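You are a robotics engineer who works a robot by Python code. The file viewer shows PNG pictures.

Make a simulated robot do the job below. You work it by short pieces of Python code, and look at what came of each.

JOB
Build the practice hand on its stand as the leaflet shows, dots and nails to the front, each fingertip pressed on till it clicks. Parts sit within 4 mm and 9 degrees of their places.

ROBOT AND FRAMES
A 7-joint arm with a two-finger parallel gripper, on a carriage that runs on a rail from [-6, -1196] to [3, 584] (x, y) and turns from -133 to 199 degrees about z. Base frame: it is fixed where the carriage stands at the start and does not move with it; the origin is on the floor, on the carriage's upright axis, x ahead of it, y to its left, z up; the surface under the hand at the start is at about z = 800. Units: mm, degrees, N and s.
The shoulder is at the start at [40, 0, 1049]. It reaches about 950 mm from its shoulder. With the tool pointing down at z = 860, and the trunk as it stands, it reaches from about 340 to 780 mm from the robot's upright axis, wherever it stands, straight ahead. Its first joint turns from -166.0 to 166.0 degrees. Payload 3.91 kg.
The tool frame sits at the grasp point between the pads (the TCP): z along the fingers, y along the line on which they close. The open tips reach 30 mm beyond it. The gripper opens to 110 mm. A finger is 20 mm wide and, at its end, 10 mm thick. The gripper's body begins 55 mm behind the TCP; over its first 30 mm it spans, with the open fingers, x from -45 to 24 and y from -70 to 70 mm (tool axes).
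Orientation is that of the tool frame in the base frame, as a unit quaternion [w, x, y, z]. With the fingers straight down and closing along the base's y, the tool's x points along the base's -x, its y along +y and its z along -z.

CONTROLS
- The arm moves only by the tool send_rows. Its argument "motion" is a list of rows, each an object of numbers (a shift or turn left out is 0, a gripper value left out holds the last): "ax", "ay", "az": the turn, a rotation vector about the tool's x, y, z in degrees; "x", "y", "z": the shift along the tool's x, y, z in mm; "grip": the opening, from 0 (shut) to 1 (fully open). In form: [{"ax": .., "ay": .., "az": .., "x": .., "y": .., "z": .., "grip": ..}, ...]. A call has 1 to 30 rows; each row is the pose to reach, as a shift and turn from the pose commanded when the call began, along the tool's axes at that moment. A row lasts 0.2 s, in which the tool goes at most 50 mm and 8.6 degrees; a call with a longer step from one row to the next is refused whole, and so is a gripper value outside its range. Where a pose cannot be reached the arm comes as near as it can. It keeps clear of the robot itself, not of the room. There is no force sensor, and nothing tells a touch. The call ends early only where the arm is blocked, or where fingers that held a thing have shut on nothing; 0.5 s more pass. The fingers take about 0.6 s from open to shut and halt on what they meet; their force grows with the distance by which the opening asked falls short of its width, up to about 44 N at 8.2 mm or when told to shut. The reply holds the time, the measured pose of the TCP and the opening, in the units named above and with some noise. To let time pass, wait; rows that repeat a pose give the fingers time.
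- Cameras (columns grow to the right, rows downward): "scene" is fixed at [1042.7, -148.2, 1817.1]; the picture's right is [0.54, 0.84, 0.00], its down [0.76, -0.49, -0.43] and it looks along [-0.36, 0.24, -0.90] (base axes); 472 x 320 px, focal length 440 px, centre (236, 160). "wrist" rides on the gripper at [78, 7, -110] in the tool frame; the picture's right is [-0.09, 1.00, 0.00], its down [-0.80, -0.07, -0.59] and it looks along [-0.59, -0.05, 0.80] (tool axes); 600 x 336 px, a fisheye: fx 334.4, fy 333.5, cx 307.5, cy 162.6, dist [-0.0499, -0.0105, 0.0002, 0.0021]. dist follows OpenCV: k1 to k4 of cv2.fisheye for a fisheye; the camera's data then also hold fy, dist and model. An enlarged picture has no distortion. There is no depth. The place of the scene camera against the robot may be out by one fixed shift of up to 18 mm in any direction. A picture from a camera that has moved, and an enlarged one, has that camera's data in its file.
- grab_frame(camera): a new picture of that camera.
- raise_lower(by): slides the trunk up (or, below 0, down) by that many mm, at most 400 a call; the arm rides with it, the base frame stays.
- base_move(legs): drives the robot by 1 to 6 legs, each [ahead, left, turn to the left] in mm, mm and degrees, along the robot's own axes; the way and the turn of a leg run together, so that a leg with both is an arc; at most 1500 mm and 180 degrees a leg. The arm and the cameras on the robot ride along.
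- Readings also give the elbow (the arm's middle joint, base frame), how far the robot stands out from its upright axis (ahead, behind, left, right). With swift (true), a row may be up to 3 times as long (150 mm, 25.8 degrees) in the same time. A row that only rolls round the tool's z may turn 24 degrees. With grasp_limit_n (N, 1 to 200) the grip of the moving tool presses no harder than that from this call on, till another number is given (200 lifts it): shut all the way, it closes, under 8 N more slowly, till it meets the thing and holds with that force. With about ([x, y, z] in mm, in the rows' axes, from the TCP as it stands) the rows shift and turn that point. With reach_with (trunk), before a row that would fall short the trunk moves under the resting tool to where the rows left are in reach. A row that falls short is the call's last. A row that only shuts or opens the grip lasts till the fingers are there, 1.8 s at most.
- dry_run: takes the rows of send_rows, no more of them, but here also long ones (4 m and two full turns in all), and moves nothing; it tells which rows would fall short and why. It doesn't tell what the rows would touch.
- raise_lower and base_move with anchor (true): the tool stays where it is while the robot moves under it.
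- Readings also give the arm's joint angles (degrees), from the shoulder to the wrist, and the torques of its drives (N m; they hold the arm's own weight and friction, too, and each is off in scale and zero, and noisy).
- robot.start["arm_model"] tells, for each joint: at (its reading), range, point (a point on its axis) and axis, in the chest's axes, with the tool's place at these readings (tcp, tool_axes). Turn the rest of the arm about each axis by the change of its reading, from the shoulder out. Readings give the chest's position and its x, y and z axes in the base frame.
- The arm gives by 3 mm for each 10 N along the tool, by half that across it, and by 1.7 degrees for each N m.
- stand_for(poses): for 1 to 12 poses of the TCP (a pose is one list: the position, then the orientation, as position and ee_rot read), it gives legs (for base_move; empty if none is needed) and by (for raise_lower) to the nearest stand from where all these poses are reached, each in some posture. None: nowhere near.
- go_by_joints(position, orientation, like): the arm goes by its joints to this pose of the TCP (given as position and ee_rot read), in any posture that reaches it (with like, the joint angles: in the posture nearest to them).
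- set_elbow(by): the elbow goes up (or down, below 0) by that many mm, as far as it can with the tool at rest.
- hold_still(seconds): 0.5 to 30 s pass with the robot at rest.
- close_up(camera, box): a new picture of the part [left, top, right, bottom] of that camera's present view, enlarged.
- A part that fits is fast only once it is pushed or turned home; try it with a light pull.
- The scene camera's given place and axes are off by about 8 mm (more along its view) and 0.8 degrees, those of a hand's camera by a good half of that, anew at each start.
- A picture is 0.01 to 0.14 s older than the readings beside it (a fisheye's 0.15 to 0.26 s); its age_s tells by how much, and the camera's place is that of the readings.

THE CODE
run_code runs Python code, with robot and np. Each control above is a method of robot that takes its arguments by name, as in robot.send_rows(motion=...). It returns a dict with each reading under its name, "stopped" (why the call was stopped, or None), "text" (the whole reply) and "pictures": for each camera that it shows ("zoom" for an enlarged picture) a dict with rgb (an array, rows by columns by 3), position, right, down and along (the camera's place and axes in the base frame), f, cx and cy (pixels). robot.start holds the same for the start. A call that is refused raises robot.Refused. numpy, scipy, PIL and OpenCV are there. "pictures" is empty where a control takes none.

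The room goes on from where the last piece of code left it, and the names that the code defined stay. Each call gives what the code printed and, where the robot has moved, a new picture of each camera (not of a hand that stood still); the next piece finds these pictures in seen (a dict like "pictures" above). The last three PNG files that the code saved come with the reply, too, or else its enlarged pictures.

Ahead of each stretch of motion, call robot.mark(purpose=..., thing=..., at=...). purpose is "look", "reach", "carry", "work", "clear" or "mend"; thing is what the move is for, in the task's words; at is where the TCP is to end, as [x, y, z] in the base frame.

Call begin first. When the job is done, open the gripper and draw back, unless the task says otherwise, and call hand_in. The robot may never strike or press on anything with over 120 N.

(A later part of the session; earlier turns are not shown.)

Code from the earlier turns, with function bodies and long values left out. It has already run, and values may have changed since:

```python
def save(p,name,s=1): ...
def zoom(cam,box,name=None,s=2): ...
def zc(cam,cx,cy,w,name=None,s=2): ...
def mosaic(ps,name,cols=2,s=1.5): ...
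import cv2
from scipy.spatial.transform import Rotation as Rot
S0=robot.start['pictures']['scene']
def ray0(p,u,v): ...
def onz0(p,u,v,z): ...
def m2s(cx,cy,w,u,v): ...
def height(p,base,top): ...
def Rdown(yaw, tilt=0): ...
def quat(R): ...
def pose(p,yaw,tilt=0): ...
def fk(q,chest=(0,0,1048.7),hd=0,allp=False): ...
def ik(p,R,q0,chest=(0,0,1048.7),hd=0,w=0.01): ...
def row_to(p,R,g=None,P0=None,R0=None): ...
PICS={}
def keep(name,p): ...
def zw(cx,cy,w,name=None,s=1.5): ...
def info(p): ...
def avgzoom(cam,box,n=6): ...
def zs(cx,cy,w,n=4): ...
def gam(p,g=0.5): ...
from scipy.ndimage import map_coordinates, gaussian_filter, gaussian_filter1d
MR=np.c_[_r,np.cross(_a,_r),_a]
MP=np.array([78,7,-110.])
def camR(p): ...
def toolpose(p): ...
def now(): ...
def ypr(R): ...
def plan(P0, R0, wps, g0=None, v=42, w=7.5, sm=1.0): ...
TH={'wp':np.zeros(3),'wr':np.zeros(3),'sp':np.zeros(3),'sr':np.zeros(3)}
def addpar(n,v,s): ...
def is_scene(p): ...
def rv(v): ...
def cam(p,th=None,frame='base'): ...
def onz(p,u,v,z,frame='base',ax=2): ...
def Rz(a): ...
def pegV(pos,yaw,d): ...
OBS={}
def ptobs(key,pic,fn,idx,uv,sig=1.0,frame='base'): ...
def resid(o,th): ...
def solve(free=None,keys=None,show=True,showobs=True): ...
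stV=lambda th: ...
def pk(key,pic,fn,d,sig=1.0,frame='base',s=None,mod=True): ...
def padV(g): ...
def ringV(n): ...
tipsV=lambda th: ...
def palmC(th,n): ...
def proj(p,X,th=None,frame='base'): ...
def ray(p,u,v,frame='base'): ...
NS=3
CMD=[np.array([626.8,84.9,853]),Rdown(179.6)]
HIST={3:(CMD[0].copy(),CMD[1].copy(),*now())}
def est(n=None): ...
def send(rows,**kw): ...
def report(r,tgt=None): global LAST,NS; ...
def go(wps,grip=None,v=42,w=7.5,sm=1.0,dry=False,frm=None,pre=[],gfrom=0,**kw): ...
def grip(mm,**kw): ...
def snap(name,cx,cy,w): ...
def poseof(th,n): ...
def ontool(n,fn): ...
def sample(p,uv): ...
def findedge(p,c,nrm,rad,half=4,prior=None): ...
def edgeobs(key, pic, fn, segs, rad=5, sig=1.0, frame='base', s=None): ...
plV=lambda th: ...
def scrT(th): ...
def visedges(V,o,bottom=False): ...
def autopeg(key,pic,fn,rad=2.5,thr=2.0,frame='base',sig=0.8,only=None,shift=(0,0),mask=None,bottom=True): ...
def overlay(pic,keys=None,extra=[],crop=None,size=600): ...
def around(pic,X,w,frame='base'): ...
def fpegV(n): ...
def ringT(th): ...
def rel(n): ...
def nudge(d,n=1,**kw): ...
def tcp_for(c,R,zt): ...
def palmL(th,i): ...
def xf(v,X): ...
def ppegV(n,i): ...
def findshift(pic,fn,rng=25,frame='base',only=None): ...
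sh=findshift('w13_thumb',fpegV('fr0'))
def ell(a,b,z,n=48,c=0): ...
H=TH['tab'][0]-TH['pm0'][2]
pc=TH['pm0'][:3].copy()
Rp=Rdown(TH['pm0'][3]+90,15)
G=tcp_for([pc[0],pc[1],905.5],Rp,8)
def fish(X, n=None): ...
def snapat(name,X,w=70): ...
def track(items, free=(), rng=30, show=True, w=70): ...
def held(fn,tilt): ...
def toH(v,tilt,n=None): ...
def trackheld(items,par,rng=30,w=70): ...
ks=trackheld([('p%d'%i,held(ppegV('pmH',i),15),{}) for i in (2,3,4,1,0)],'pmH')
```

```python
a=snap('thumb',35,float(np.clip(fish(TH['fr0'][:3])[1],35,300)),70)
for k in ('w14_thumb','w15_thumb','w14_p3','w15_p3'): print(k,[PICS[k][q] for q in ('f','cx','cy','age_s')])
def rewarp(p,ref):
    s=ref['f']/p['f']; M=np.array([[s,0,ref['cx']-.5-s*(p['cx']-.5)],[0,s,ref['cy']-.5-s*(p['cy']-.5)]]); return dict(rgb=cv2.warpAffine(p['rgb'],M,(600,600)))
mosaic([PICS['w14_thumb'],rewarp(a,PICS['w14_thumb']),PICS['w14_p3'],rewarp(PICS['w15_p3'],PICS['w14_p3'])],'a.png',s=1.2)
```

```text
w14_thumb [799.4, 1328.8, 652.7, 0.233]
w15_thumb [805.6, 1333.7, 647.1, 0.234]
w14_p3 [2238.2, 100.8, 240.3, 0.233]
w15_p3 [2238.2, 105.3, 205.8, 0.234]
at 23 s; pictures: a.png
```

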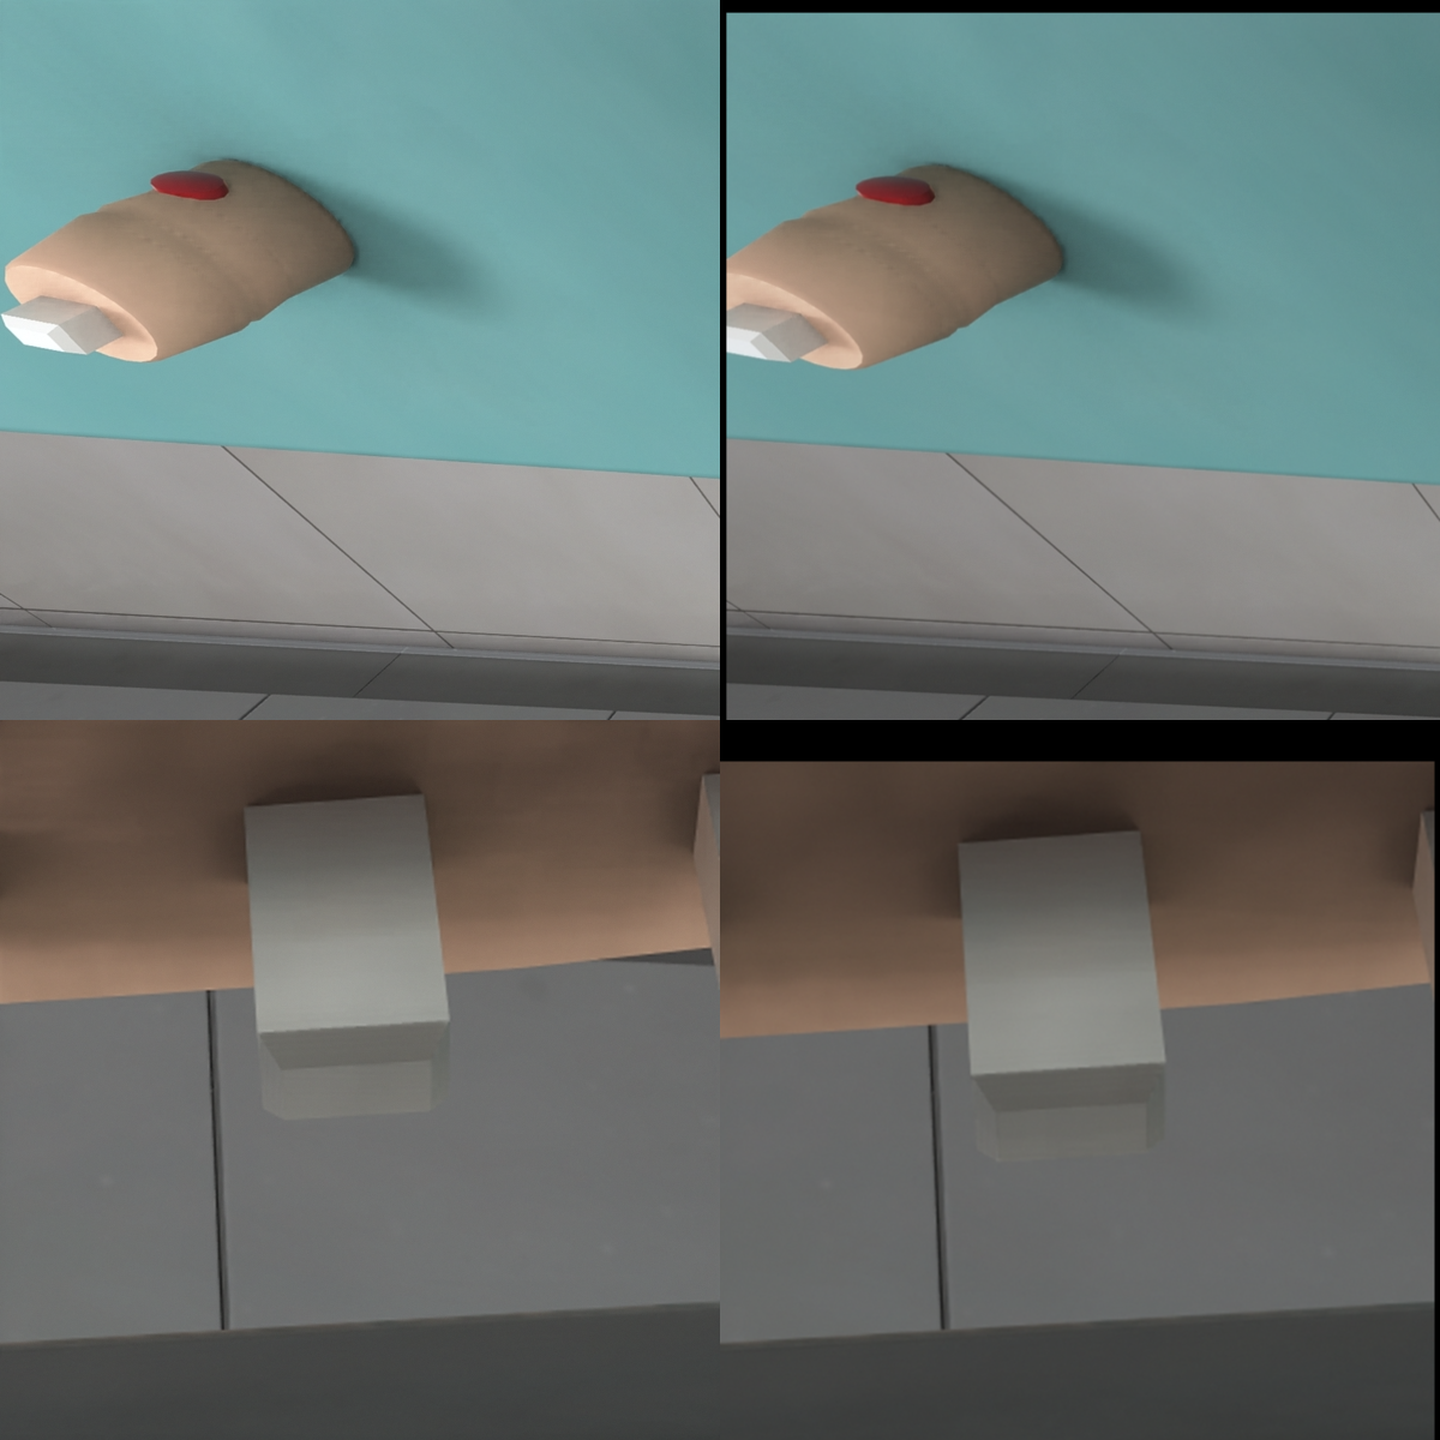

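```python
def settle():
    return robot.hold_still(seconds=0.5)
_report=report
def report(r,tgt=None):
    if SETTLE[0]: r=settle()
    _report(r)
SETTLE=[False]
HP=127.9
def toolfor(par,tilt,pos,yaw):
    # tool pose that puts the held thing (frame par) upright at pos with yaw
    v=TH[par]; RO=Rz(v[3])@rv([v[4],v[5],0]); RH=Rz(yaw)@RO.T
    return np.array(pos)-RH@v[:3],RH@Rdown(0,tilt)
Pt,Rt=toolfor('pmH',15,TH['st'][:3]+[0,0,HP],TH['st'][3]+180); print(Pt,ypr(Rt))
robot.mark(purpose='carry',thing='palm',at=(Pt-[0,0,30]).round(1).tolist())
P0=est(14)[0]-[0,0,2.5]; R0=est(14)[1]
wp=[(P0+[-2,0,50],R0,None,25),([760,280,1000],Rdown(150,15),None),(Pt+[0,77,20],Rt,None)]
if go(wp,frm=(P0,R0),dry=True):
    go(wp,frm=(P0,R0))
    r=robot.base_move(legs=[[0,-77,0]]); print(r['stopped'],r['robot x, y, heading'],r['chest axes'])
    SETTLE[0]=True; report(r)
    CMD[0],CMD[1]=HIST[NS][2].copy(),HIST[NS][3].copy(); HIST[NS]=(CMD[0].copy(),CMD[1].copy())+HIST[NS][2:]
    ks=trackheld([('p%d'%i,held(ppegV('pmH',i),15),{}) for i in (2,3,4,1,0)],'pmH')
    mosaic([snap('all',308,130,260),snap('l',200,50,100),snap('r',420,50,100)],'a.png',s=1.2)
    mosaic([keep('s17',zs(195,215,80))],'b.png',cols=1,s=2)
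```

```text
[725.08 -52.42 978.56] [48.77 15.22  0.02]
23 every row is in reach
#16 t 28.1 P [723.68  25.87 999.63] ypr [48.65 15.36  0.29] P-cmd [-0.98 -0.84 -1.03] [ 0.25  0.24 -0.12] read-cmd [-0.86  0.3   0.73] grip 92.1 
   q [4.9, 69.0, -17.1, 31.9, 2.7, 87.9, 119.0] tq [0.31, -24.81, -1.3, -7.55, -0.63, 0.24, -0.08] elbow [406.2, 141.7, 1223.1] chest [2.7, 183.0, 1118.3]
None [-1.2, 106.7, 0.0] [[1.0, 0.0056, 0.0], [-0.0056, 1.0, 0.0001], [0.0, -0.0001, 1.0]]
#17 t 29.9 P [723.82 -52.39 999.15] ypr [48.79 15.38  0.13] P-cmd [ -0.84 -79.09  -1.52] [0.13 0.13 0.02] read-cmd [ -1.96 -80.3   -0.97] grip 92.1 
   q [5.0, 69.0, -17.1, 31.8, 2.7, 87.9, 118.9] tq [0.16, -25.02, -1.16, -7.05, -0.57, 0.21, -0.11] elbow [407.0, 61.2, 1223.0] chest [0.2, 103.7, 1119.1]
pmH [ -1.29   0.03  13.96 -90.02   0.25  -0.02] +- [0.02 0.01 0.02 0.03 0.03 0.01]
{'w17_p2': 0.27, 'w17_p3': 0.44, 'w17_p4': 0.16, 'w17_p1': 0.47, 'w17_p0': 0.24}
at 30 s; pictures: scene, wrist, a.png, b.png
```

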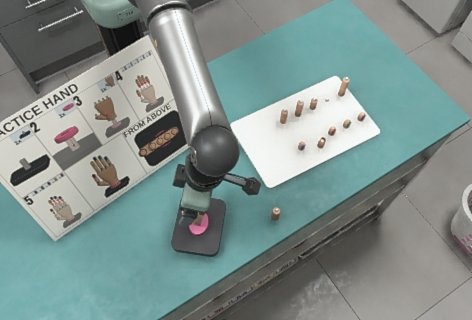

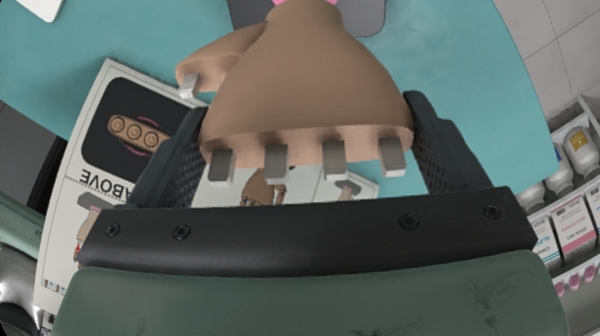

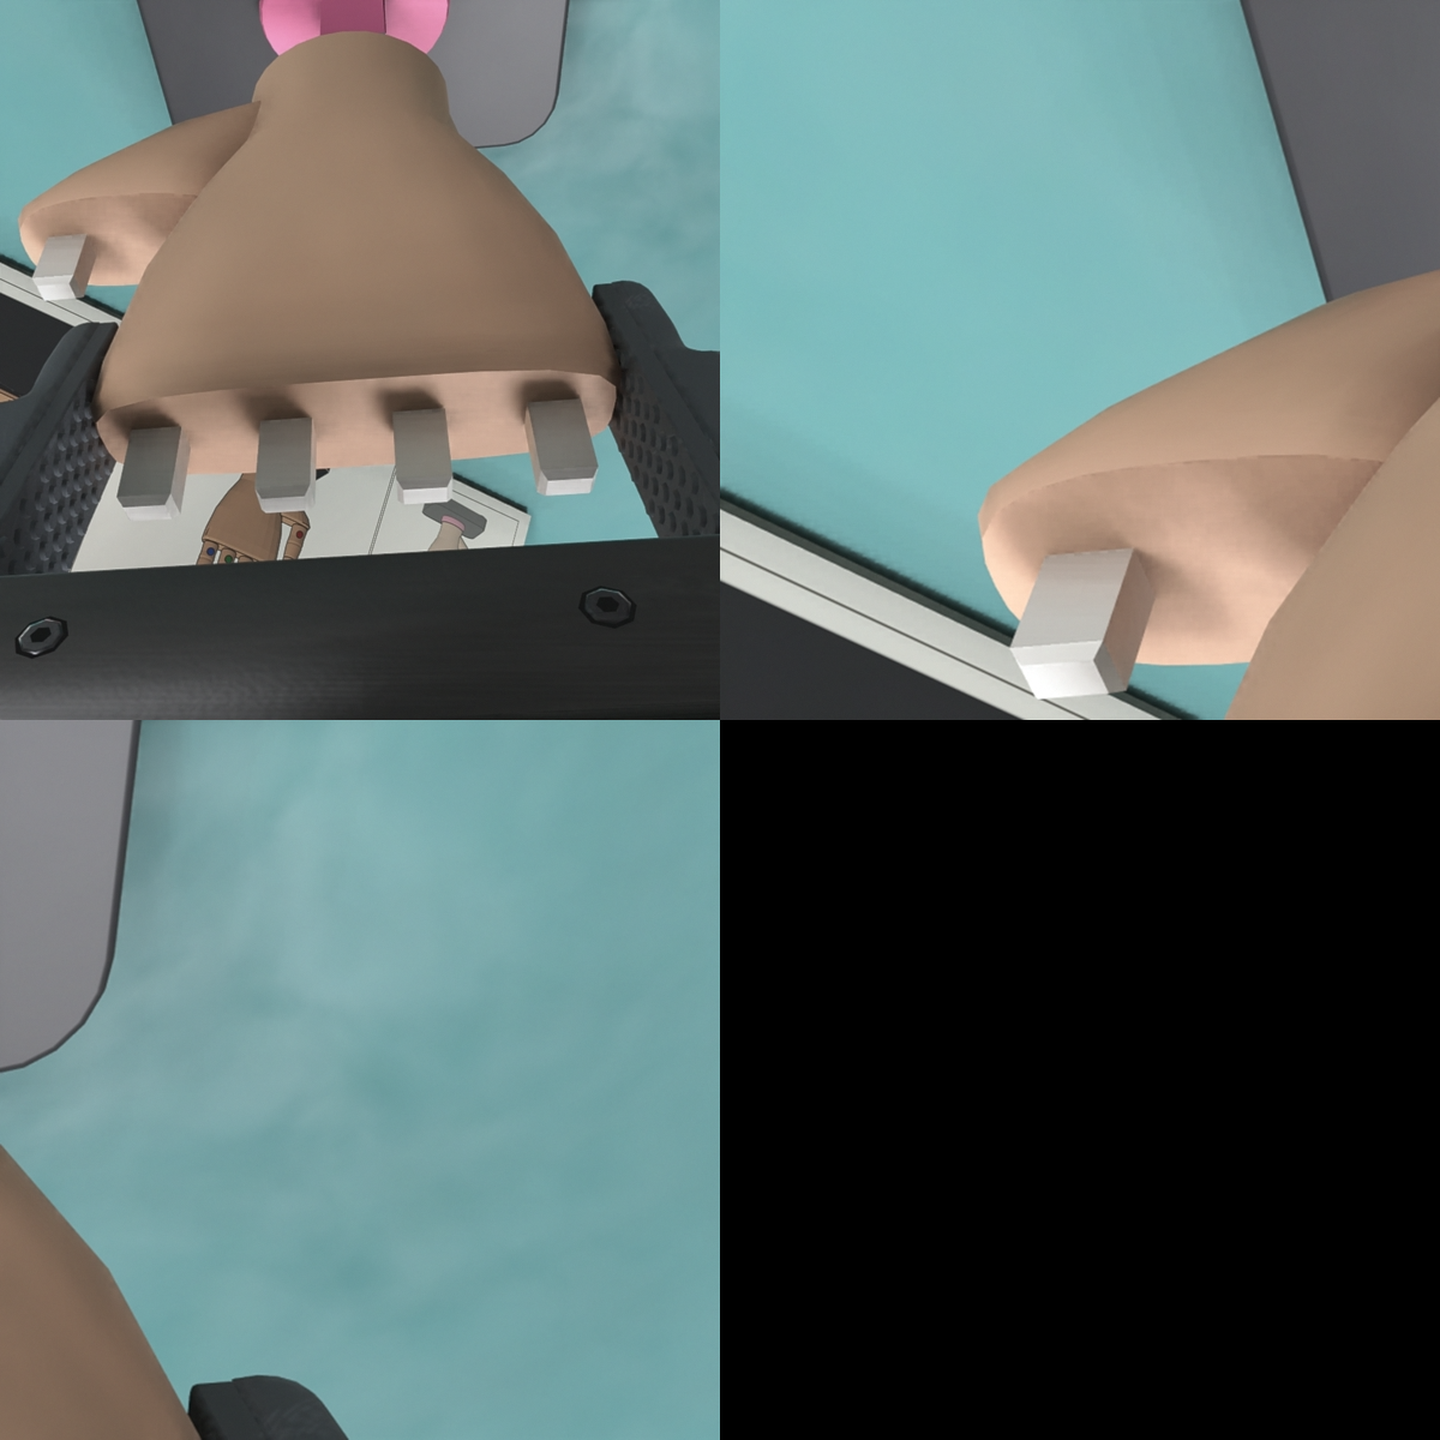

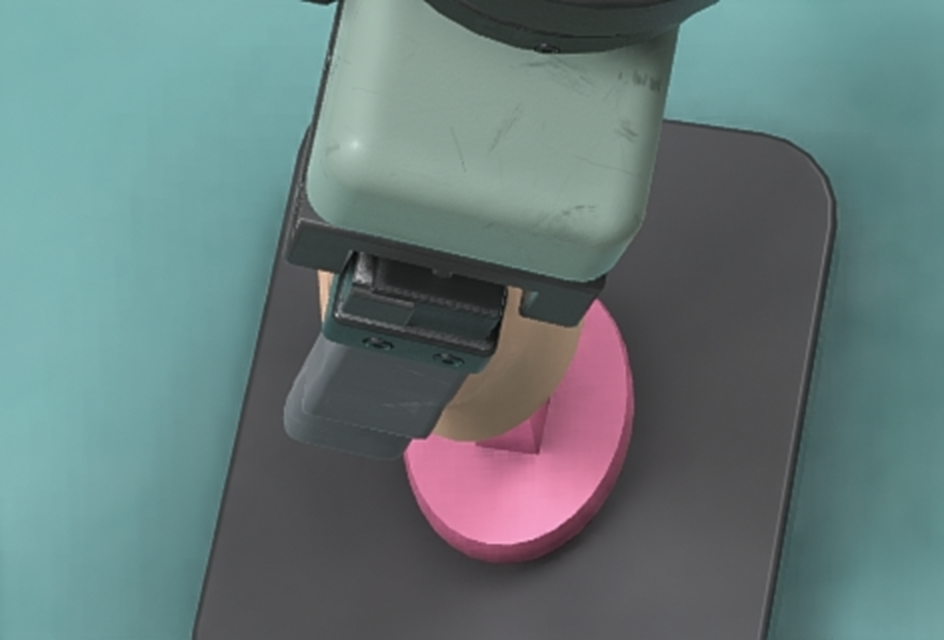

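```python
def curveobs(key,pic,fn,sel,rad=5,thr=2,sig=1.0,frame='base',step=1):
    p=PICS[pic]; q=proj(p,fn(TH),None,frame); H,W=p['rgb'].shape[:2]; idx=[];uv=[]
    for i in range(0,len(q)-1,step):
        c=(q[i]+q[i+1])/2
        if not(6<c[0]<W-6 and 6<c[1]<H-6 and sel(i,c)): continue
        t=q[i+1]-q[i]; t/=np.linalg.norm(t); x,m=findedge(p,c,np.array([-t[1],t[0]]),rad,3)
        if m>thr: idx.append((i,i+1)); uv.append(x)
    OBS[key]=dict(kind='edge',pic=pic,fn=fn,idx=np.array(idx),uv=np.array(uv),sig=sig,frame=frame); return len(idx)
addpar('foot',[26,19],[2,2])
footL=lambda th:ell(*th['foot'],-HP)
footT=held(lambda th:xf(th['pmH'],footL(th)),15)
edgeobs('pl_w17','w17_all',plV,[(0,3,(141,12),(169,112)),(1,2,(567,12),(559,95)),(0,1,(482,148),(505,147))])
edgeobs('pl_w17l','w17_l',plV,[(0,3,(1246,20),(1320,280))]); edgeobs('pl_w17r','w17_r',plV,[(1,2,(139,740),(118,930))])
snap('foot',305,30,100)
fr=['e17','foot']; ks=['pl_w17','pl_w17l','pl_w17r']; solve(fr,ks)
def relp(n):
    c=ontool(n,footT)(TH)[:-1].mean(0); print('foot - peg top (stand axes)',Rz(TH['st'][3]).T@(c-TH['st'][:3]),ypr(est(n)[1]))
relp(17)
print(curveobs('ft_s0','s0_palmth',lambda th:xf(th['pm0'],footL(th)),lambda i,c:c[0]>330 and c[1]>130),
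 curveobs('ft_w17','w17_foot',footT,lambda i,c:3<=i<21,frame='tool',rad=8),
 curveobs('ft_s17','s17',ontool(17,footT),lambda i,c:c[0]>220 and c[1]>172))
edgeobs('st_w17','w17_all',stV,[(7,11,(322,6),(320,30)),(6,10,(384,6),(385,26))],rad=3)
solve(fr,ks+['ft_s0','ft_w17','ft_s17','st_w17']); relp(17)
mosaic([overlay('s17',extra=[proj(PICS['s17'],ontool(17,footT)(TH))],size=700),overlay('w17_foot',extra=[proj(PICS['w17_foot'],footT(TH),None,'tool'),proj(PICS['w17_foot'],stV(TH))[[11,7,6,10]]],size=700)],'a.png',s=1)
```

```text
e17 [-0.99 -0.37 -0.78 -0.07  0.16 -0.05] +- [0.63 0.69 0.24 0.18 0.2  0.19]
foot [26. 19.] +- [2. 2.]
{'pl_w17': 1.14, 'pl_w17l': 0.23, 'pl_w17r': 0.41}
foot - peg top (stand axes) [ 1.81  2.29 19.78] [48.74 15.54  0.19]
8 18 12
e17 [-0.92 -0.58 -0.93 -0.06  0.23  0.05] +- [0.31 0.39 0.23 0.13 0.13 0.17]
foot [26.16 19.17] +- [0.07 0.04]
{'pl_w17': 1.18, 'pl_w17l': 0.11, 'pl_w17r': 0.26, 'ft_s0': 1.05, 'ft_w17': 0.6, 'ft_s17': 1.82, 'st_w17': 1.93}
foot - peg top (stand axes) [ 1.75  2.47 19.64] [48.84 15.58  0.26]
at 30 s; pictures: a.png
```

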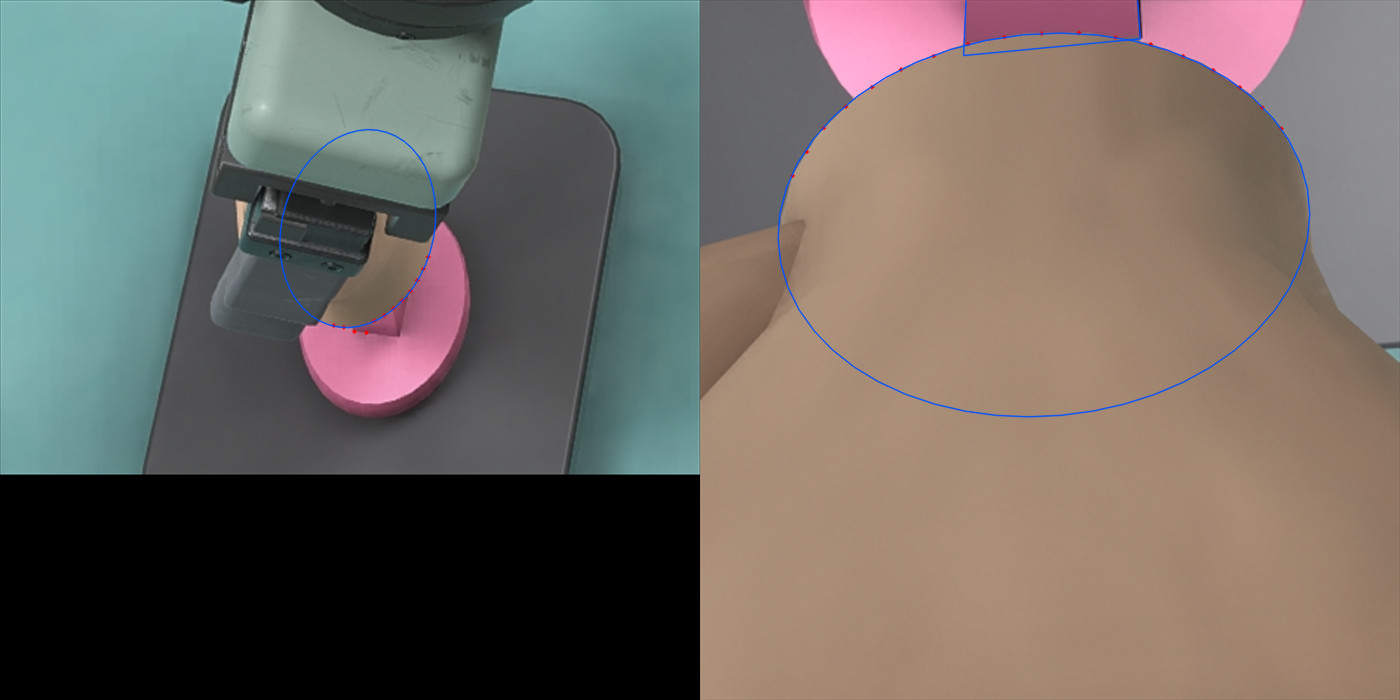

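```python
curveobs('ft_s17','s17',ontool(17,footT),lambda i,c:c[0]>220 and c[1]>172,rad=1.5); OBS.pop('st_w17')
solve(fr,ks+['ft_s0','ft_w17','ft_s17'],False,False); relp(17)
Pt,Rt=toolfor('pmH',15,TH['st'][:3]+[0,0,HP],TH['st'][3]+180)
def expect(n0):
    # start value of this stop's pose error from the commanded shift since stop n0
    P,R=est(n0); C0,Q0=HIST[n0][:2]; C1,Q1=HIST[NS][:2]; P1=P+R@Q0.T@(C1-C0); R1=R@Q0.T@Q1; k='e%d'%NS
    if k not in TH: addpar(k,np.zeros(6),[1,1,1,.25,.25,.25])
    TH[k]=np.r_[P1-HIST[NS][2],Rot.from_matrix(R1@HIST[NS][3].T).as_rotvec(degrees=True)]
go([(Pt+[0,0,2],Rt,None)],frm=est(),v=10,sm=0.5); expect(17); relp(NS)
def linev(i,j,f0,f1,n=7): return lambda th:np.array([plV(th)[i]*(1-f)+plV(th)[j]*f for f in np.linspace(f0,f1,n)])
n=NS; snap('l',200,50,100); snap('r',400,50,100); snap('foot',305,30,100); keep('s%d'%n,zs(195,215,80))
print(curveobs('pl_l%d'%n,'w%d_l'%n,linev(0,3,.18,.7,14),lambda i,c:c[1]<220,rad=15),curveobs('pl_r%d'%n,'w%d_r'%n,linev(1,2,.2,.7,14),lambda i,c:1,rad=15),curveobs('pl_f%d'%n,'w%d_r'%n,linev(1,0,.14,.18,3),lambda i,c:1,rad=12),
 curveobs('ft_s%d'%n,'s%d'%n,ontool(n,footT),lambda i,c:c[0]>235 and c[1]>190,rad=3))
solve(['e%d'%n],['pl_l%d'%n,'pl_r%d'%n,'pl_f%d'%n,'ft_s%d'%n]); relp(n)
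mosaic([overlay('s%d'%n,extra=[proj(PICS['s%d'%n],ontool(n,footT)(TH))]),overlay('w%d_foot'%n,extra=[proj(PICS['w%d_foot'%n],footT(TH),None,'tool'),proj(PICS['w%d_foot'%n],stV(TH))[[11,7,6,10]]]),overlay('w%d_l'%n),overlay('w%d_r'%n)],'a.png',s=1)
```

```text
foot - peg top (stand axes) [ 1.75  2.45 19.76] [48.76 15.5   0.24]
#18 t 32.1 P [725.27 -50.41 982.02] ypr [48.82 15.36  0.22] P-cmd [-0.87  1.38  0.61] [0.04 0.39 0.03] read-cmd [-0.04  2.19  1.6 ] grip 92.1 
   q [4.9, 70.7, -17.0, 31.1, 2.8, 87.0, 119.4] tq [0.32, -24.64, -0.75, -7.4, -0.62, 0.28, -0.11] elbow [409.2, 64.5, 1212.3] chest [0.3, 103.6, 1119.1]
foot - peg top (stand axes) [-0. -0.  2.] [48.77 15.25  0.02]
8 8 0 11
Traceback (most recent call last):
  File "code13", line 50, in solve
    s=least_squares(lambda d:f(x0+d-1),np.ones(len(x0)),diff_step=1e-5,max_nfev=40); TH.update(un(x0+s.x-1))
  File "code13", line 50, in <lambda>
    s=least_squares(lambda d:f(x0+d-1),np.ones(len(x0)),diff_step=1e-5,max_nfev=40); TH.update(un(x0+s.x-1))
                             ~^^^^^^^^
  File "code13", line 47, in f
    th=un(x); r=np.concatenate([resid(OBS[k],th) for k in keys]); r=np.sign(r)*np.sqrt(2*2.25*(np.sqrt(1+r*r/2.25)-1))
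                                ~~~~~^^^^^^^^^^^
  File "code13", line 39, in resid
    a=q[o['idx'][:,0]];b=q[o['idx'][:,1]]; t=b-a; t/=np.linalg.norm(t,axis=1)[:,None]; e=o['uv']-a
        ~~~~~~~~^^^^^
IndexError: too many indices for array: array is 1-dimensional, but 2 were indexed
at 32 s; pictures: scene, wrist, 303_zoom.png, 304_zoom.png, 305_zoom.png
```

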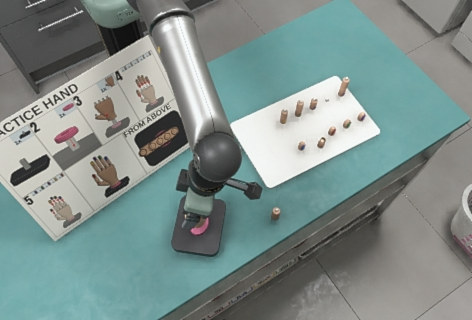

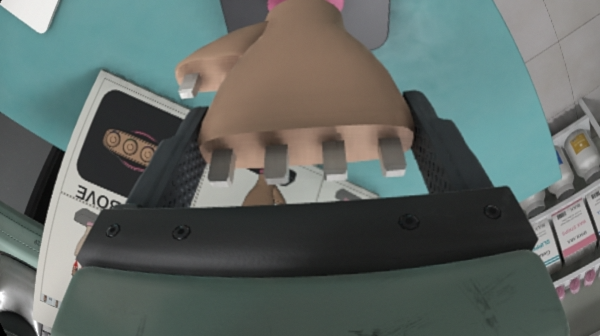

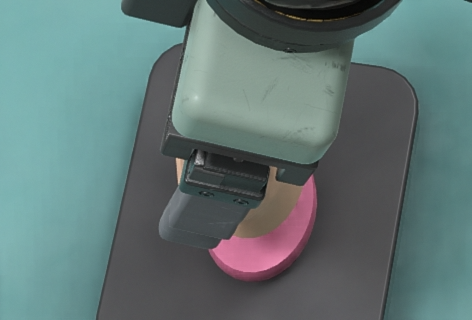

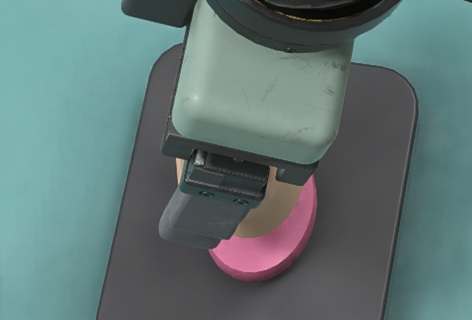

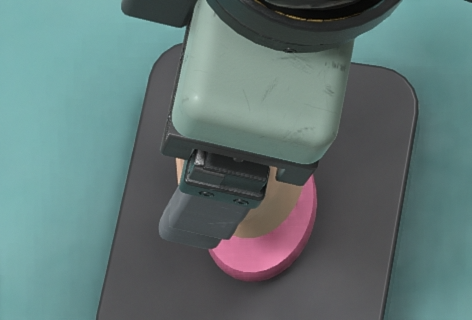

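```python
OBS.pop('pl_f%d'%n)
solve(['e%d'%n],['pl_l%d'%n,'pl_r%d'%n,'ft_s%d'%n]); relp(n)
mosaic([overlay('s%d'%n,extra=[proj(PICS['s%d'%n],ontool(n,footT)(TH))]),overlay('w%d_foot'%n,extra=[proj(PICS['w%d_foot'%n],footT(TH),None,'tool'),proj(PICS['w%d_foot'%n],stV(TH))[[11,7,6,10]]]),overlay('w%d_l'%n),overlay('w%d_r'%n)],'a.png',s=1)
```

```text
e18 [-0.01 -0.19 -1.64 -0.04 -0.03 -0.04] +- [0.39 0.47 0.17 0.18 0.18 0.17]
{'pl_l18': 0.1, 'pl_r18': 0.11, 'ft_s18': 0.14}
foot - peg top (stand axes) [ 1.36 -1.28  1.79] [48.78 15.37  0.17]
at 32 s; pictures: a.png
```

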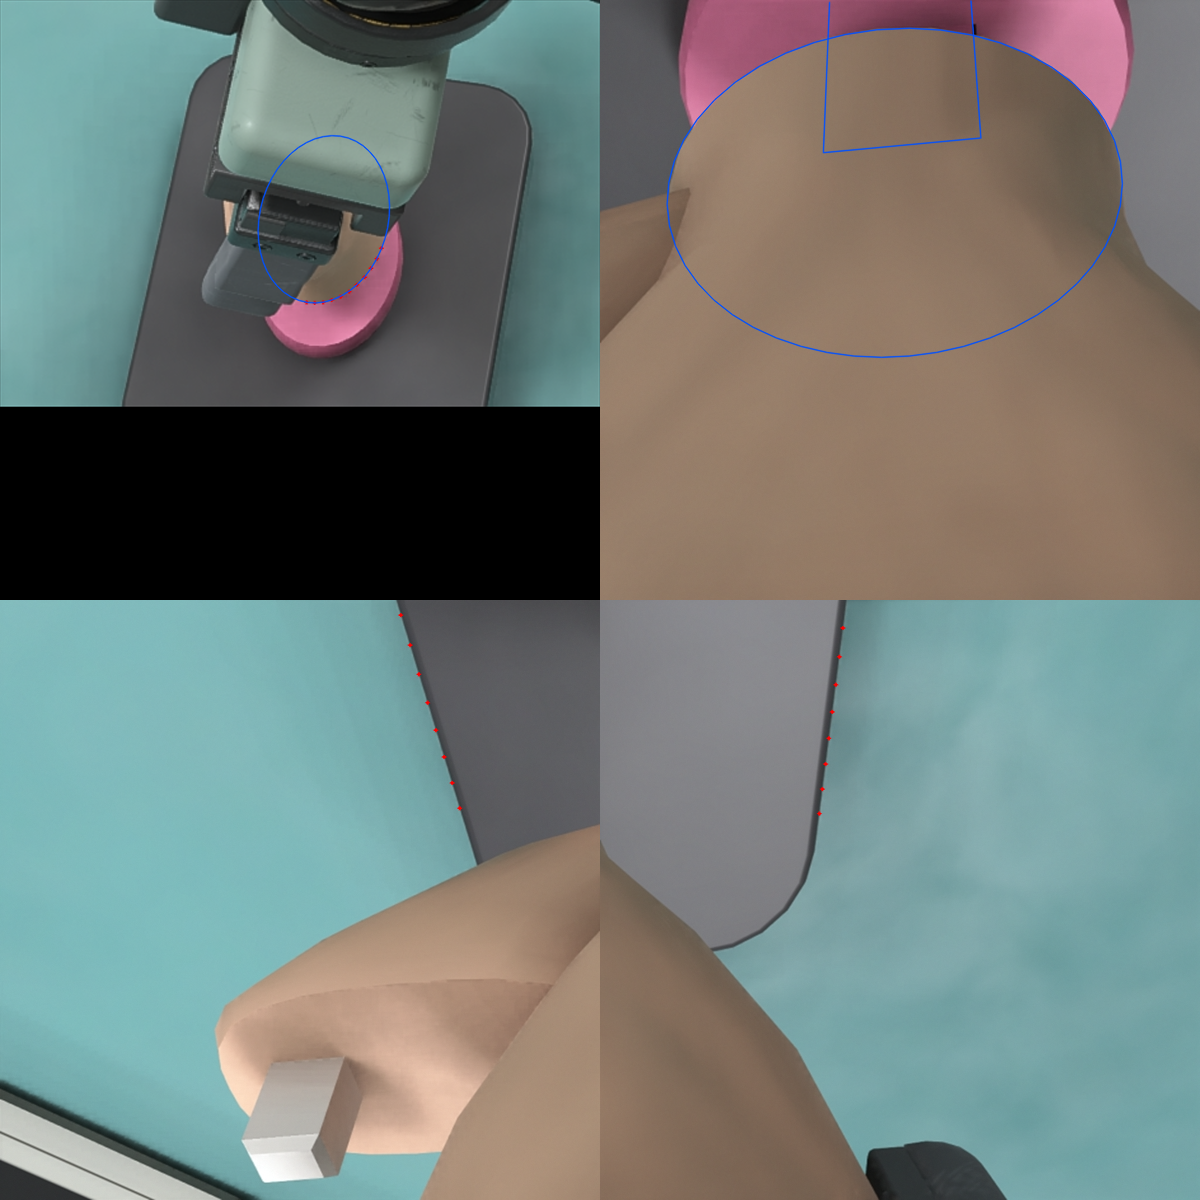

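```python
def measfoot():
    n=NS; snap('l',200,50,100); snap('r',400,50,100); snap('foot',305,30,100); keep('s%d'%n,zs(195,215,80,2))
    for rad in (4,1.5):
        curveobs('pl_l%d'%n,'w%d_l'%n,linev(0,3,.18,.7,14),lambda i,c:c[1]<220,rad=15);curveobs('pl_r%d'%n,'w%d_r'%n,linev(1,2,.2,.7,14),lambda i,c:c[1]<300,rad=15)
        curveobs('ft_s%d'%n,'s%d'%n,ontool(n,footT),lambda i,c:c[0]>240 and c[1]>195,rad=rad)
        solve(['e%d'%n],['pl_l%d'%n,'pl_r%d'%n,'ft_s%d'%n],False,rad<2)
    relp(n)
    mosaic([overlay('s%d'%n,extra=[proj(PICS['s%d'%n],ontool(n,footT)(TH))]),overlay('w%d_foot'%n,extra=[proj(PICS['w%d_foot'%n],footT(TH),None,'tool'),proj(PICS['w%d_foot'%n],stV(TH))[[11,7,6,10]]])],'a.png',s=1)
nudge(Rz(TH['st'][3])@[-1.3,1.2,-0.6]); expect(18); measfoot()
```

```text
#19 t 33.1 P [724.92 -51.88 982.34] ypr [48.78 15.37  0.32] P-cmd [-1.41  1.66  1.54] [ 0.09  0.47 -0.01] read-cmd [-2.93  1.45  1.9 ] grip 92.1 
   q [4.9, 70.5, -17.0, 31.6, 2.8, 86.7, 119.3] tq [0.1, -24.47, -0.93, -7.01, -0.58, 0.27, -0.09] elbow [408.9, 62.3, 1210.6] chest [0.2, 103.6, 1119.1]
{'pl_l19': 0.15, 'pl_r19': 0.08, 'ft_s19': 0.13}
foot - peg top (stand axes) [0.69 0.71 1.71] [48.76 15.42  0.25]
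at 33 s; pictures: scene, wrist, a.png
```

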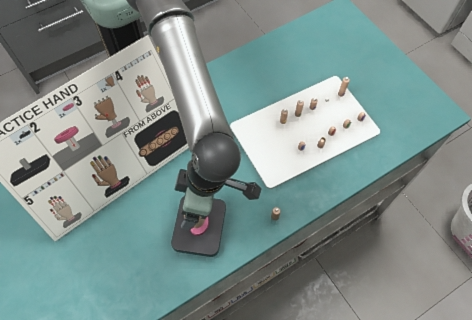

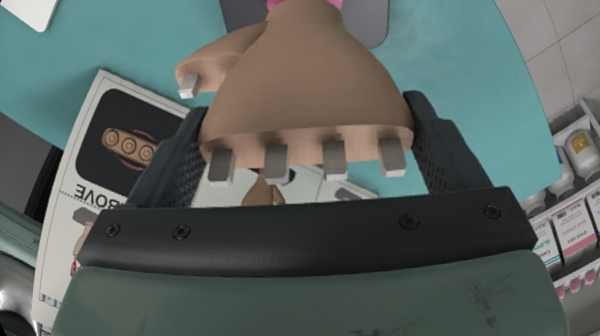

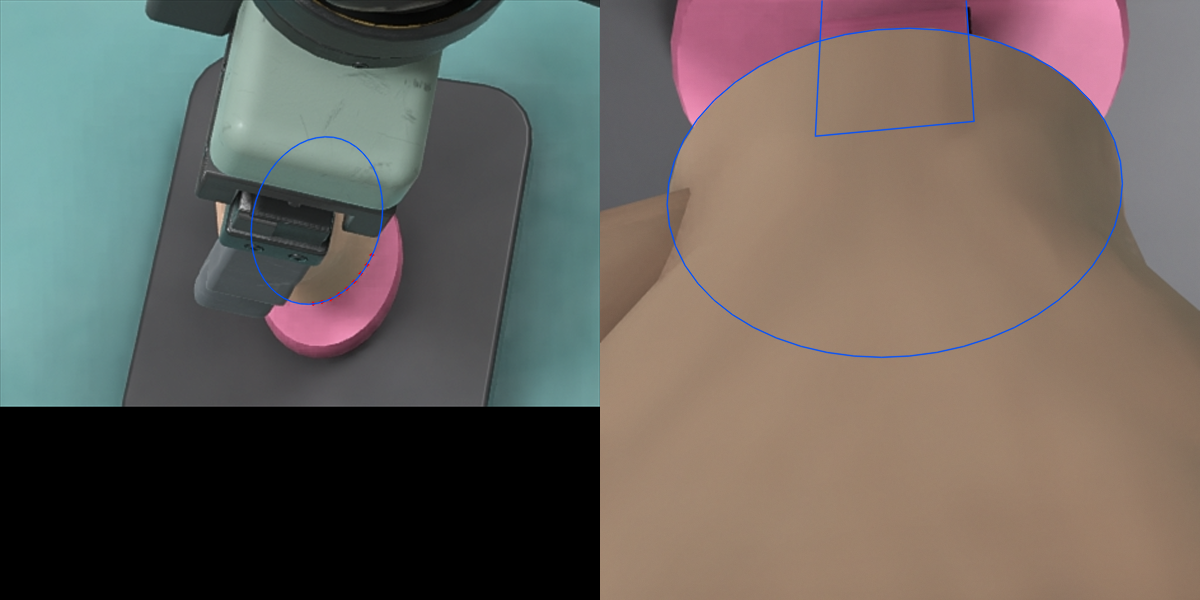

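```python
def jac(r):
    q=np.array(r['joint angles']); P,R=fk(q,r['chest position'],0.32); J=np.zeros((3,7))
    for i in range(7):
        d=q.copy(); d[i]+=0.01; P2,R2=fk(d,r['chest position'],0.32); J[:,i]=((P2+R2[:,2]*LEV[0])-(P+R[:,2]*LEV[0]))/np.radians(0.01)/1000
    return J
LEV=[110]
def force(r,r0):
    # force the tool exerts, base axes
    d=np.array(r['joint torques'])-r0['joint torques']; return np.linalg.lstsq(jac(r).T,d,rcond=None)[0]
r0=LAST; SETTLE[0]=False
r=nudge(Rz(TH['st'][3])@[-0.1,-0.45,-8],n=3); F=force(r,r0); print('F',F)
if F[2]>-7:
    r=nudge([0,0,-24.5],n=4); print('F',force(r,r0))
r=settle(); print('F',force(r,r0))
ks=trackheld([('p%d'%i,held(ppegV('pmH',i),15),{}) for i in (2,3,4,1,0)],'pmH')
measfoot()
```

```text
#20 t 34.0 P [725.22 -51.66 973.26] ypr [48.76 15.22  0.23] P-cmd [-1.54  1.61  0.45] [ 0.15  0.3  -0.04] read-cmd [-0.86  0.57  0.39] grip 92.1 
   q [5.0, 71.1, -17.0, 31.7, 2.9, 85.9, 119.4] tq [-0.02, -25.02, -1.02, -7.4, -0.69, 0.35, -0.08] elbow [409.5, 64.5, 1210.9] chest [0.3, 103.6, 1119.1]
F [0.09 0.09 0.87]
#21 t 35.3 P [724.89 -52.32 949.86] ypr [48.89 15.19 -0.19] P-cmd [-2.01  1.02  1.56] [-0.11 -0.03  0.1 ] read-cmd [-1.19  1.94  1.49] grip 92.1 
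   q [4.6, 72.0, -17.0, 33.8, 3.0, 82.7, 119.9] tq [-0.99, -22.98, -0.29, -6.89, -0.19, -0.22, 0.01] elbow [412.6, 66.3, 1201.4] chest [-0.2, 103.6, 1119.3]
F [ 1.6   0.89 -2.69]
F [ 1.49  1.33 -1.44]
pmH [ -1.29   0.04  13.96 -90.01   0.25  -0.02] +- [0.02 0.01 0.02 0.03 0.03 0.01]
{'w21_p2': 0.25, 'w21_p3': 0.29, 'w21_p4': 0.2, 'w21_p1': 0.5, 'w21_p0': 0.19}
{'pl_l21': 0.14, 'pl_r21': 0.08, 'ft_s21': 1.01}
foot - peg top (stand axes) [ -0.09  -0.41 -29.97] [48.8  15.17 -0.24]
at 36 s; pictures: scene, wrist, a.png
```

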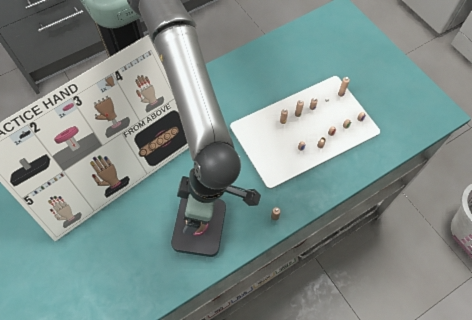

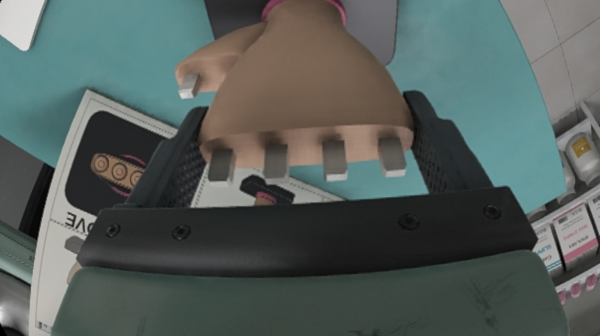

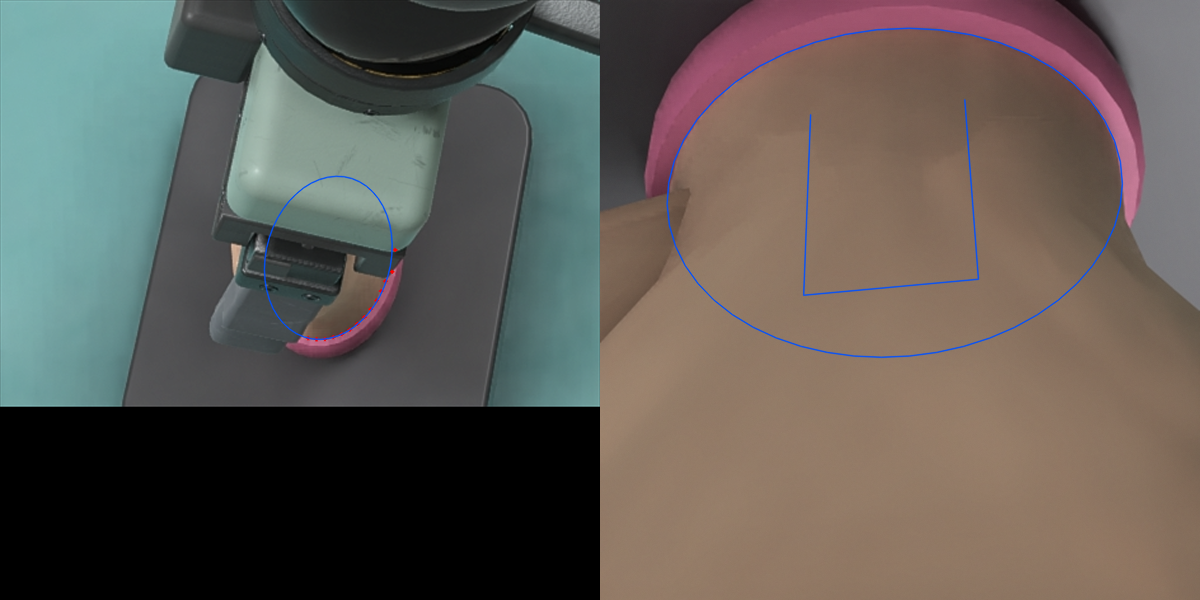

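```python
robot.mark(purpose='work',thing='palm',at=(est()[0]-[0,0,1]).round(1).tolist())
r=nudge([0,0,-3],n=2); print('F',force(r,r0))
robot.mark(purpose='clear',thing='palm',at=(est(21)[0]+[0,0,60]).round(1).tolist())
d=est(21)[1].T@[0,0,3.3]
SETTLE[0]=False
r=send([dict(x=d[0],y=d[1],z=d[2]),dict(x=d[0],y=d[1],z=d[2],grip=1.0)]); report(r)
addpar('pm1',np.r_[TH['st'][:3]+[0,0,HP-30],TH['st'][3]+180,0,0],[2,2,1,2,1,1])
FP={'y':(596,277,807+47+8,'f1'),'g':(600,323,807+55+8,'f1'),'b':(604,368,807+32+8,'f2'),'p':(611,460,807+63+8,'f3')}
UV={'y':(247,189),'g':(496,49),'b':(952-708,219),'p':(402,564-480)}
UW={'y':(1056-720,1057-720),'g':(1197-720,1066-720),'b':(1264-720,1043-720)}
for c,(x,y,z,s) in FP.items():
    n='f%s0'%c; addpar(n,[x,y,z,85.3],[20,20,5 if c!='p' else 1,3]); f=(lambda n:lambda th:th[n][None,:3])(n)
    pk(n+'s','s0_'+s,f,{0:UV[c]}); ks=[n+'s']
    if c in UW: pk(n+'w','w1_tray',f,{0:UW[c]}); ks.append(n+'w')
    solve([n],ks,False,False); autopeg(n+'s','s0_'+s,fpegV(n),rad=2); solve([n],ks)
```

```text
#22 t 36.3 P [724.52 -51.52 949.71] ypr [48.82 14.95 -0.26] P-cmd [-2.37  1.81  4.4 ] [ 0.03 -0.24  0.02] read-cmd [-1.59  1.73  4.49] grip 92.1 
   q [4.6, 71.7, -16.9, 34.4, 3.1, 82.2, 119.8] tq [0.2, -20.83, -0.12, -5.64, -0.17, -0.28, -0.12] elbow [409.7, 68.1, 1202.3] chest [-0.3, 103.7, 1119.2]
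F [ 1.03 -0.25 -5.82]
#23 t 37.0 P [724.37 -54.4  949.15] ypr [48.89 14.91 -0.19] P-cmd [-2.53 -1.06  0.55] [ 0.1  -0.21  0.1 ] read-cmd [-0.99  0.14  1.19] grip 109.9 
   q [4.8, 71.8, -16.9, 34.2, 3.1, 82.4, 119.6] tq [-0.13, -24.23, -0.91, -6.67, -0.53, 0.03, -0.11] elbow [409.9, 63.7, 1206.5] chest [0.1, 103.7, 1119.1]
fy0 [596.12 277.88 861.83  85.04] +- [0.25 0.26 0.54 1.83]
{'fy0s': 0.45, 'fy0w': 1.33}
fg0 [600.09 323.5  870.22  84.27] +- [0.25 0.28 0.52 1.87]
{'fg0s': 0.88, 'fg0w': 1.82}
fb0 [603.21 370.04 847.11  84.24] +- [0.26 0.32 0.56 1.87]
{'fb0s': 0.75, 'fb0w': 1.28}
fp0 [610.98 461.41 878.02  85.3 ] +- [0.47 0.67 1.   1.77]
{'fp0s': 0.27}
at 37 s; pictures: scene, wrist
```

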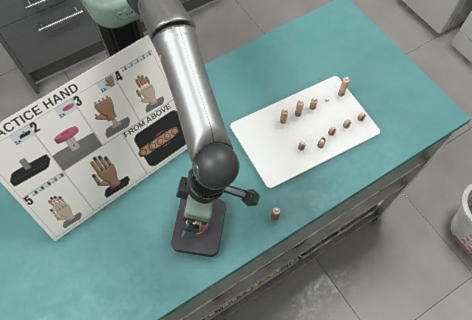

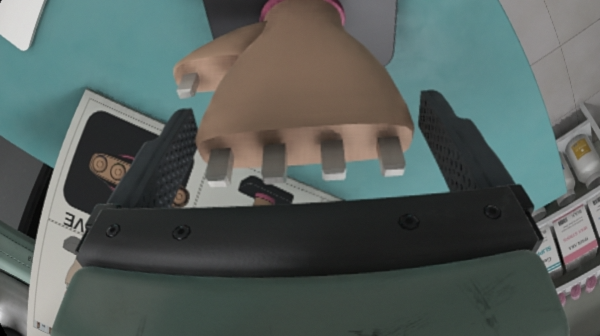

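```python
FL=dict(b=32,g=55,p=63,y=47,r=40); TRAYYAW=85.25
def fgrasp(c,h=26):
    v=TH['f%s0'%c]; R=Rdown(TRAYYAW+180,15); return tcp_for(v[:3]+[0,0,h-8-FL[c]],R,20),R
G,Rg=fgrasp('b')
expect(21); P0,R0=est()
wp=[(P0+[0,0,66],R0,None,30),([630,250,990],Rdown(170,15),None),(G+[0,-8,85],Rg,None),(G+[0,0,25],Rg,None,30)]
robot.mark(purpose='reach',thing='blue finger',at=G.round(1).tolist())
def rollplan(P0,R0,wps,**k): return plan(P0,R0,wps,**k)
SETTLE[0]=True
print(robot.dry_run(motion=[row_to(p,R,None,P0,R0) for p,R,*_ in wp])['text'])
if go(wp,frm=(P0,R0),w=8.4,dry=True):
    go(wp,frm=(P0,R0),w=8.4,grip=42,gfrom=6)
    mosaic([snap('all',308,130,260),snapat('fb',TH['fb0'][:3]-[0,0,15],100)],'a.png',s=1.2)
    c=proj(S0,TH['pm1'][:3]-[0,0,15]); print(c)
    mosaic([keep('s24',zs(c[0],c[1]-3,78))],'b.png',cols=1,s=2.5)
```

```text
would fall short: row 3, 4 (row 3: joint 7 at its end (1 is at the shoulder); short by 40.0 mm and 86.0 degrees; another posture of the arm reaches the last pose; with reach_with the robot looks for a place from which the rows are in reach)
32 would fall short: row 25, 26, 27, 28, 29, 30 (row 25: joint 7 at its end (1 is at the shoulder); short by 3.0 mm and 119.0 degrees; another posture of the arm reaches the last pose; with reach_with the robot looks for a place from which the rows are in reach)
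at 37 s; pictures: scene, wrist
```

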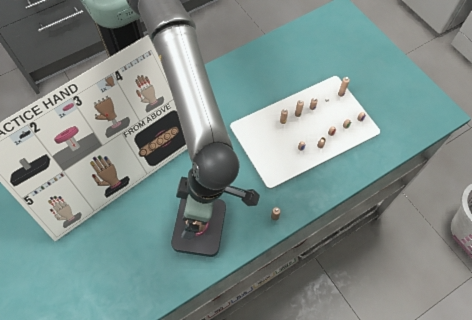

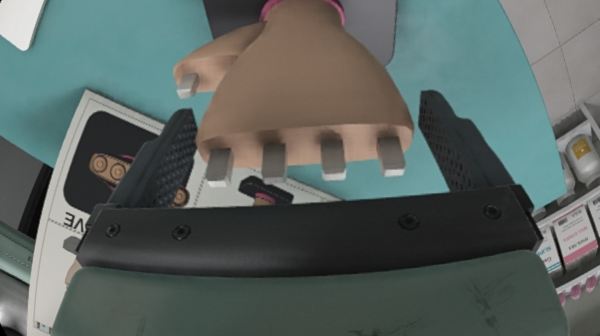

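```python
def unwrap(rows):
    prev=np.zeros(3)
    for r in rows:
        a=np.array([r['ax'],r['ay'],r['az']]); n=np.linalg.norm(a)
        if n>1e-6:
            b=a*(1-360/n)
            if np.linalg.norm(b-prev)<np.linalg.norm(a-prev): a=b
        r['ax'],r['ay'],r['az']=map(float,a); prev=a
    return rows
def go(wps,grip=None,v=42,w=8.2,sm=1.0,dry=False,frm=None,pre=[],gfrom=0,**kw):
    P0,R0=frm or est(); ps=plan(P0,R0,wps,None,v,w,sm); r=None; n0=NS
    ps=[(P0,R0,g) for g in pre]+[(p,R,grip if i>=gfrom else None) for i,(p,R,g) in enumerate(ps)]
    while ps:
        ch,ps=ps[:30],ps[30:]
        rows=unwrap([row_to(p,R,g,P0,R0) for p,R,g in ch])
        t=robot.dry_run(motion=rows)['text']
        if dry: print(len(rows)+len(ps),t); return t.startswith('every')
        assert t.startswith('every'),t
        r=send(rows,**kw); P0,R0=ch[-1][:2]
        if r['stopped']: break
    report(r); expect(n0); assert not r['stopped']; return r
wp=[(P0+[0,0,66],R0,None,40),([630,250,990],Rdown(170,15),None),(G+[0,-8,85],Rg,None),(G+[0,0,25],Rg,None,40)]
if go(wp,frm=(P0,R0),w=8.55,sm=0.74,dry=True):
    go(wp,frm=(P0,R0),w=8.55,sm=0.74,grip=42,gfrom=6)
    mosaic([snap('all',308,130,260),snapat('fb',TH['fb0'][:3]-[0,0,15],100)],'a.png',s=1.2)
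    c=proj(S0,TH['pm1'][:3]-[0,0,15]); print(c)
    mosaic([keep('s24',zs(c[0],c[1]-3,78))],'b.png',cols=1,s=2.5)
```

```text
30 every row is in reach
#24 t 44.0 P [605.72 364.28 877.79] ypr [265.31  14.98  -0.09] P-cmd [ 0.98  0.58 -0.36] [-0.13  0.01  0.07] read-cmd [1.46 0.41 1.05] grip 41.7 
   q [6.3, 61.9, 42.5, 84.3, -35.4, 41.3, -42.9] tq [0.28, -19.92, 5.69, -4.79, -0.2, -0.27, -0.09] elbow [388.8, 94.2, 1272.6] chest [0.2, 103.6, 1118.9]
[194.39 204.46]
at 44 s; pictures: scene, wrist, a.png, b.png
```

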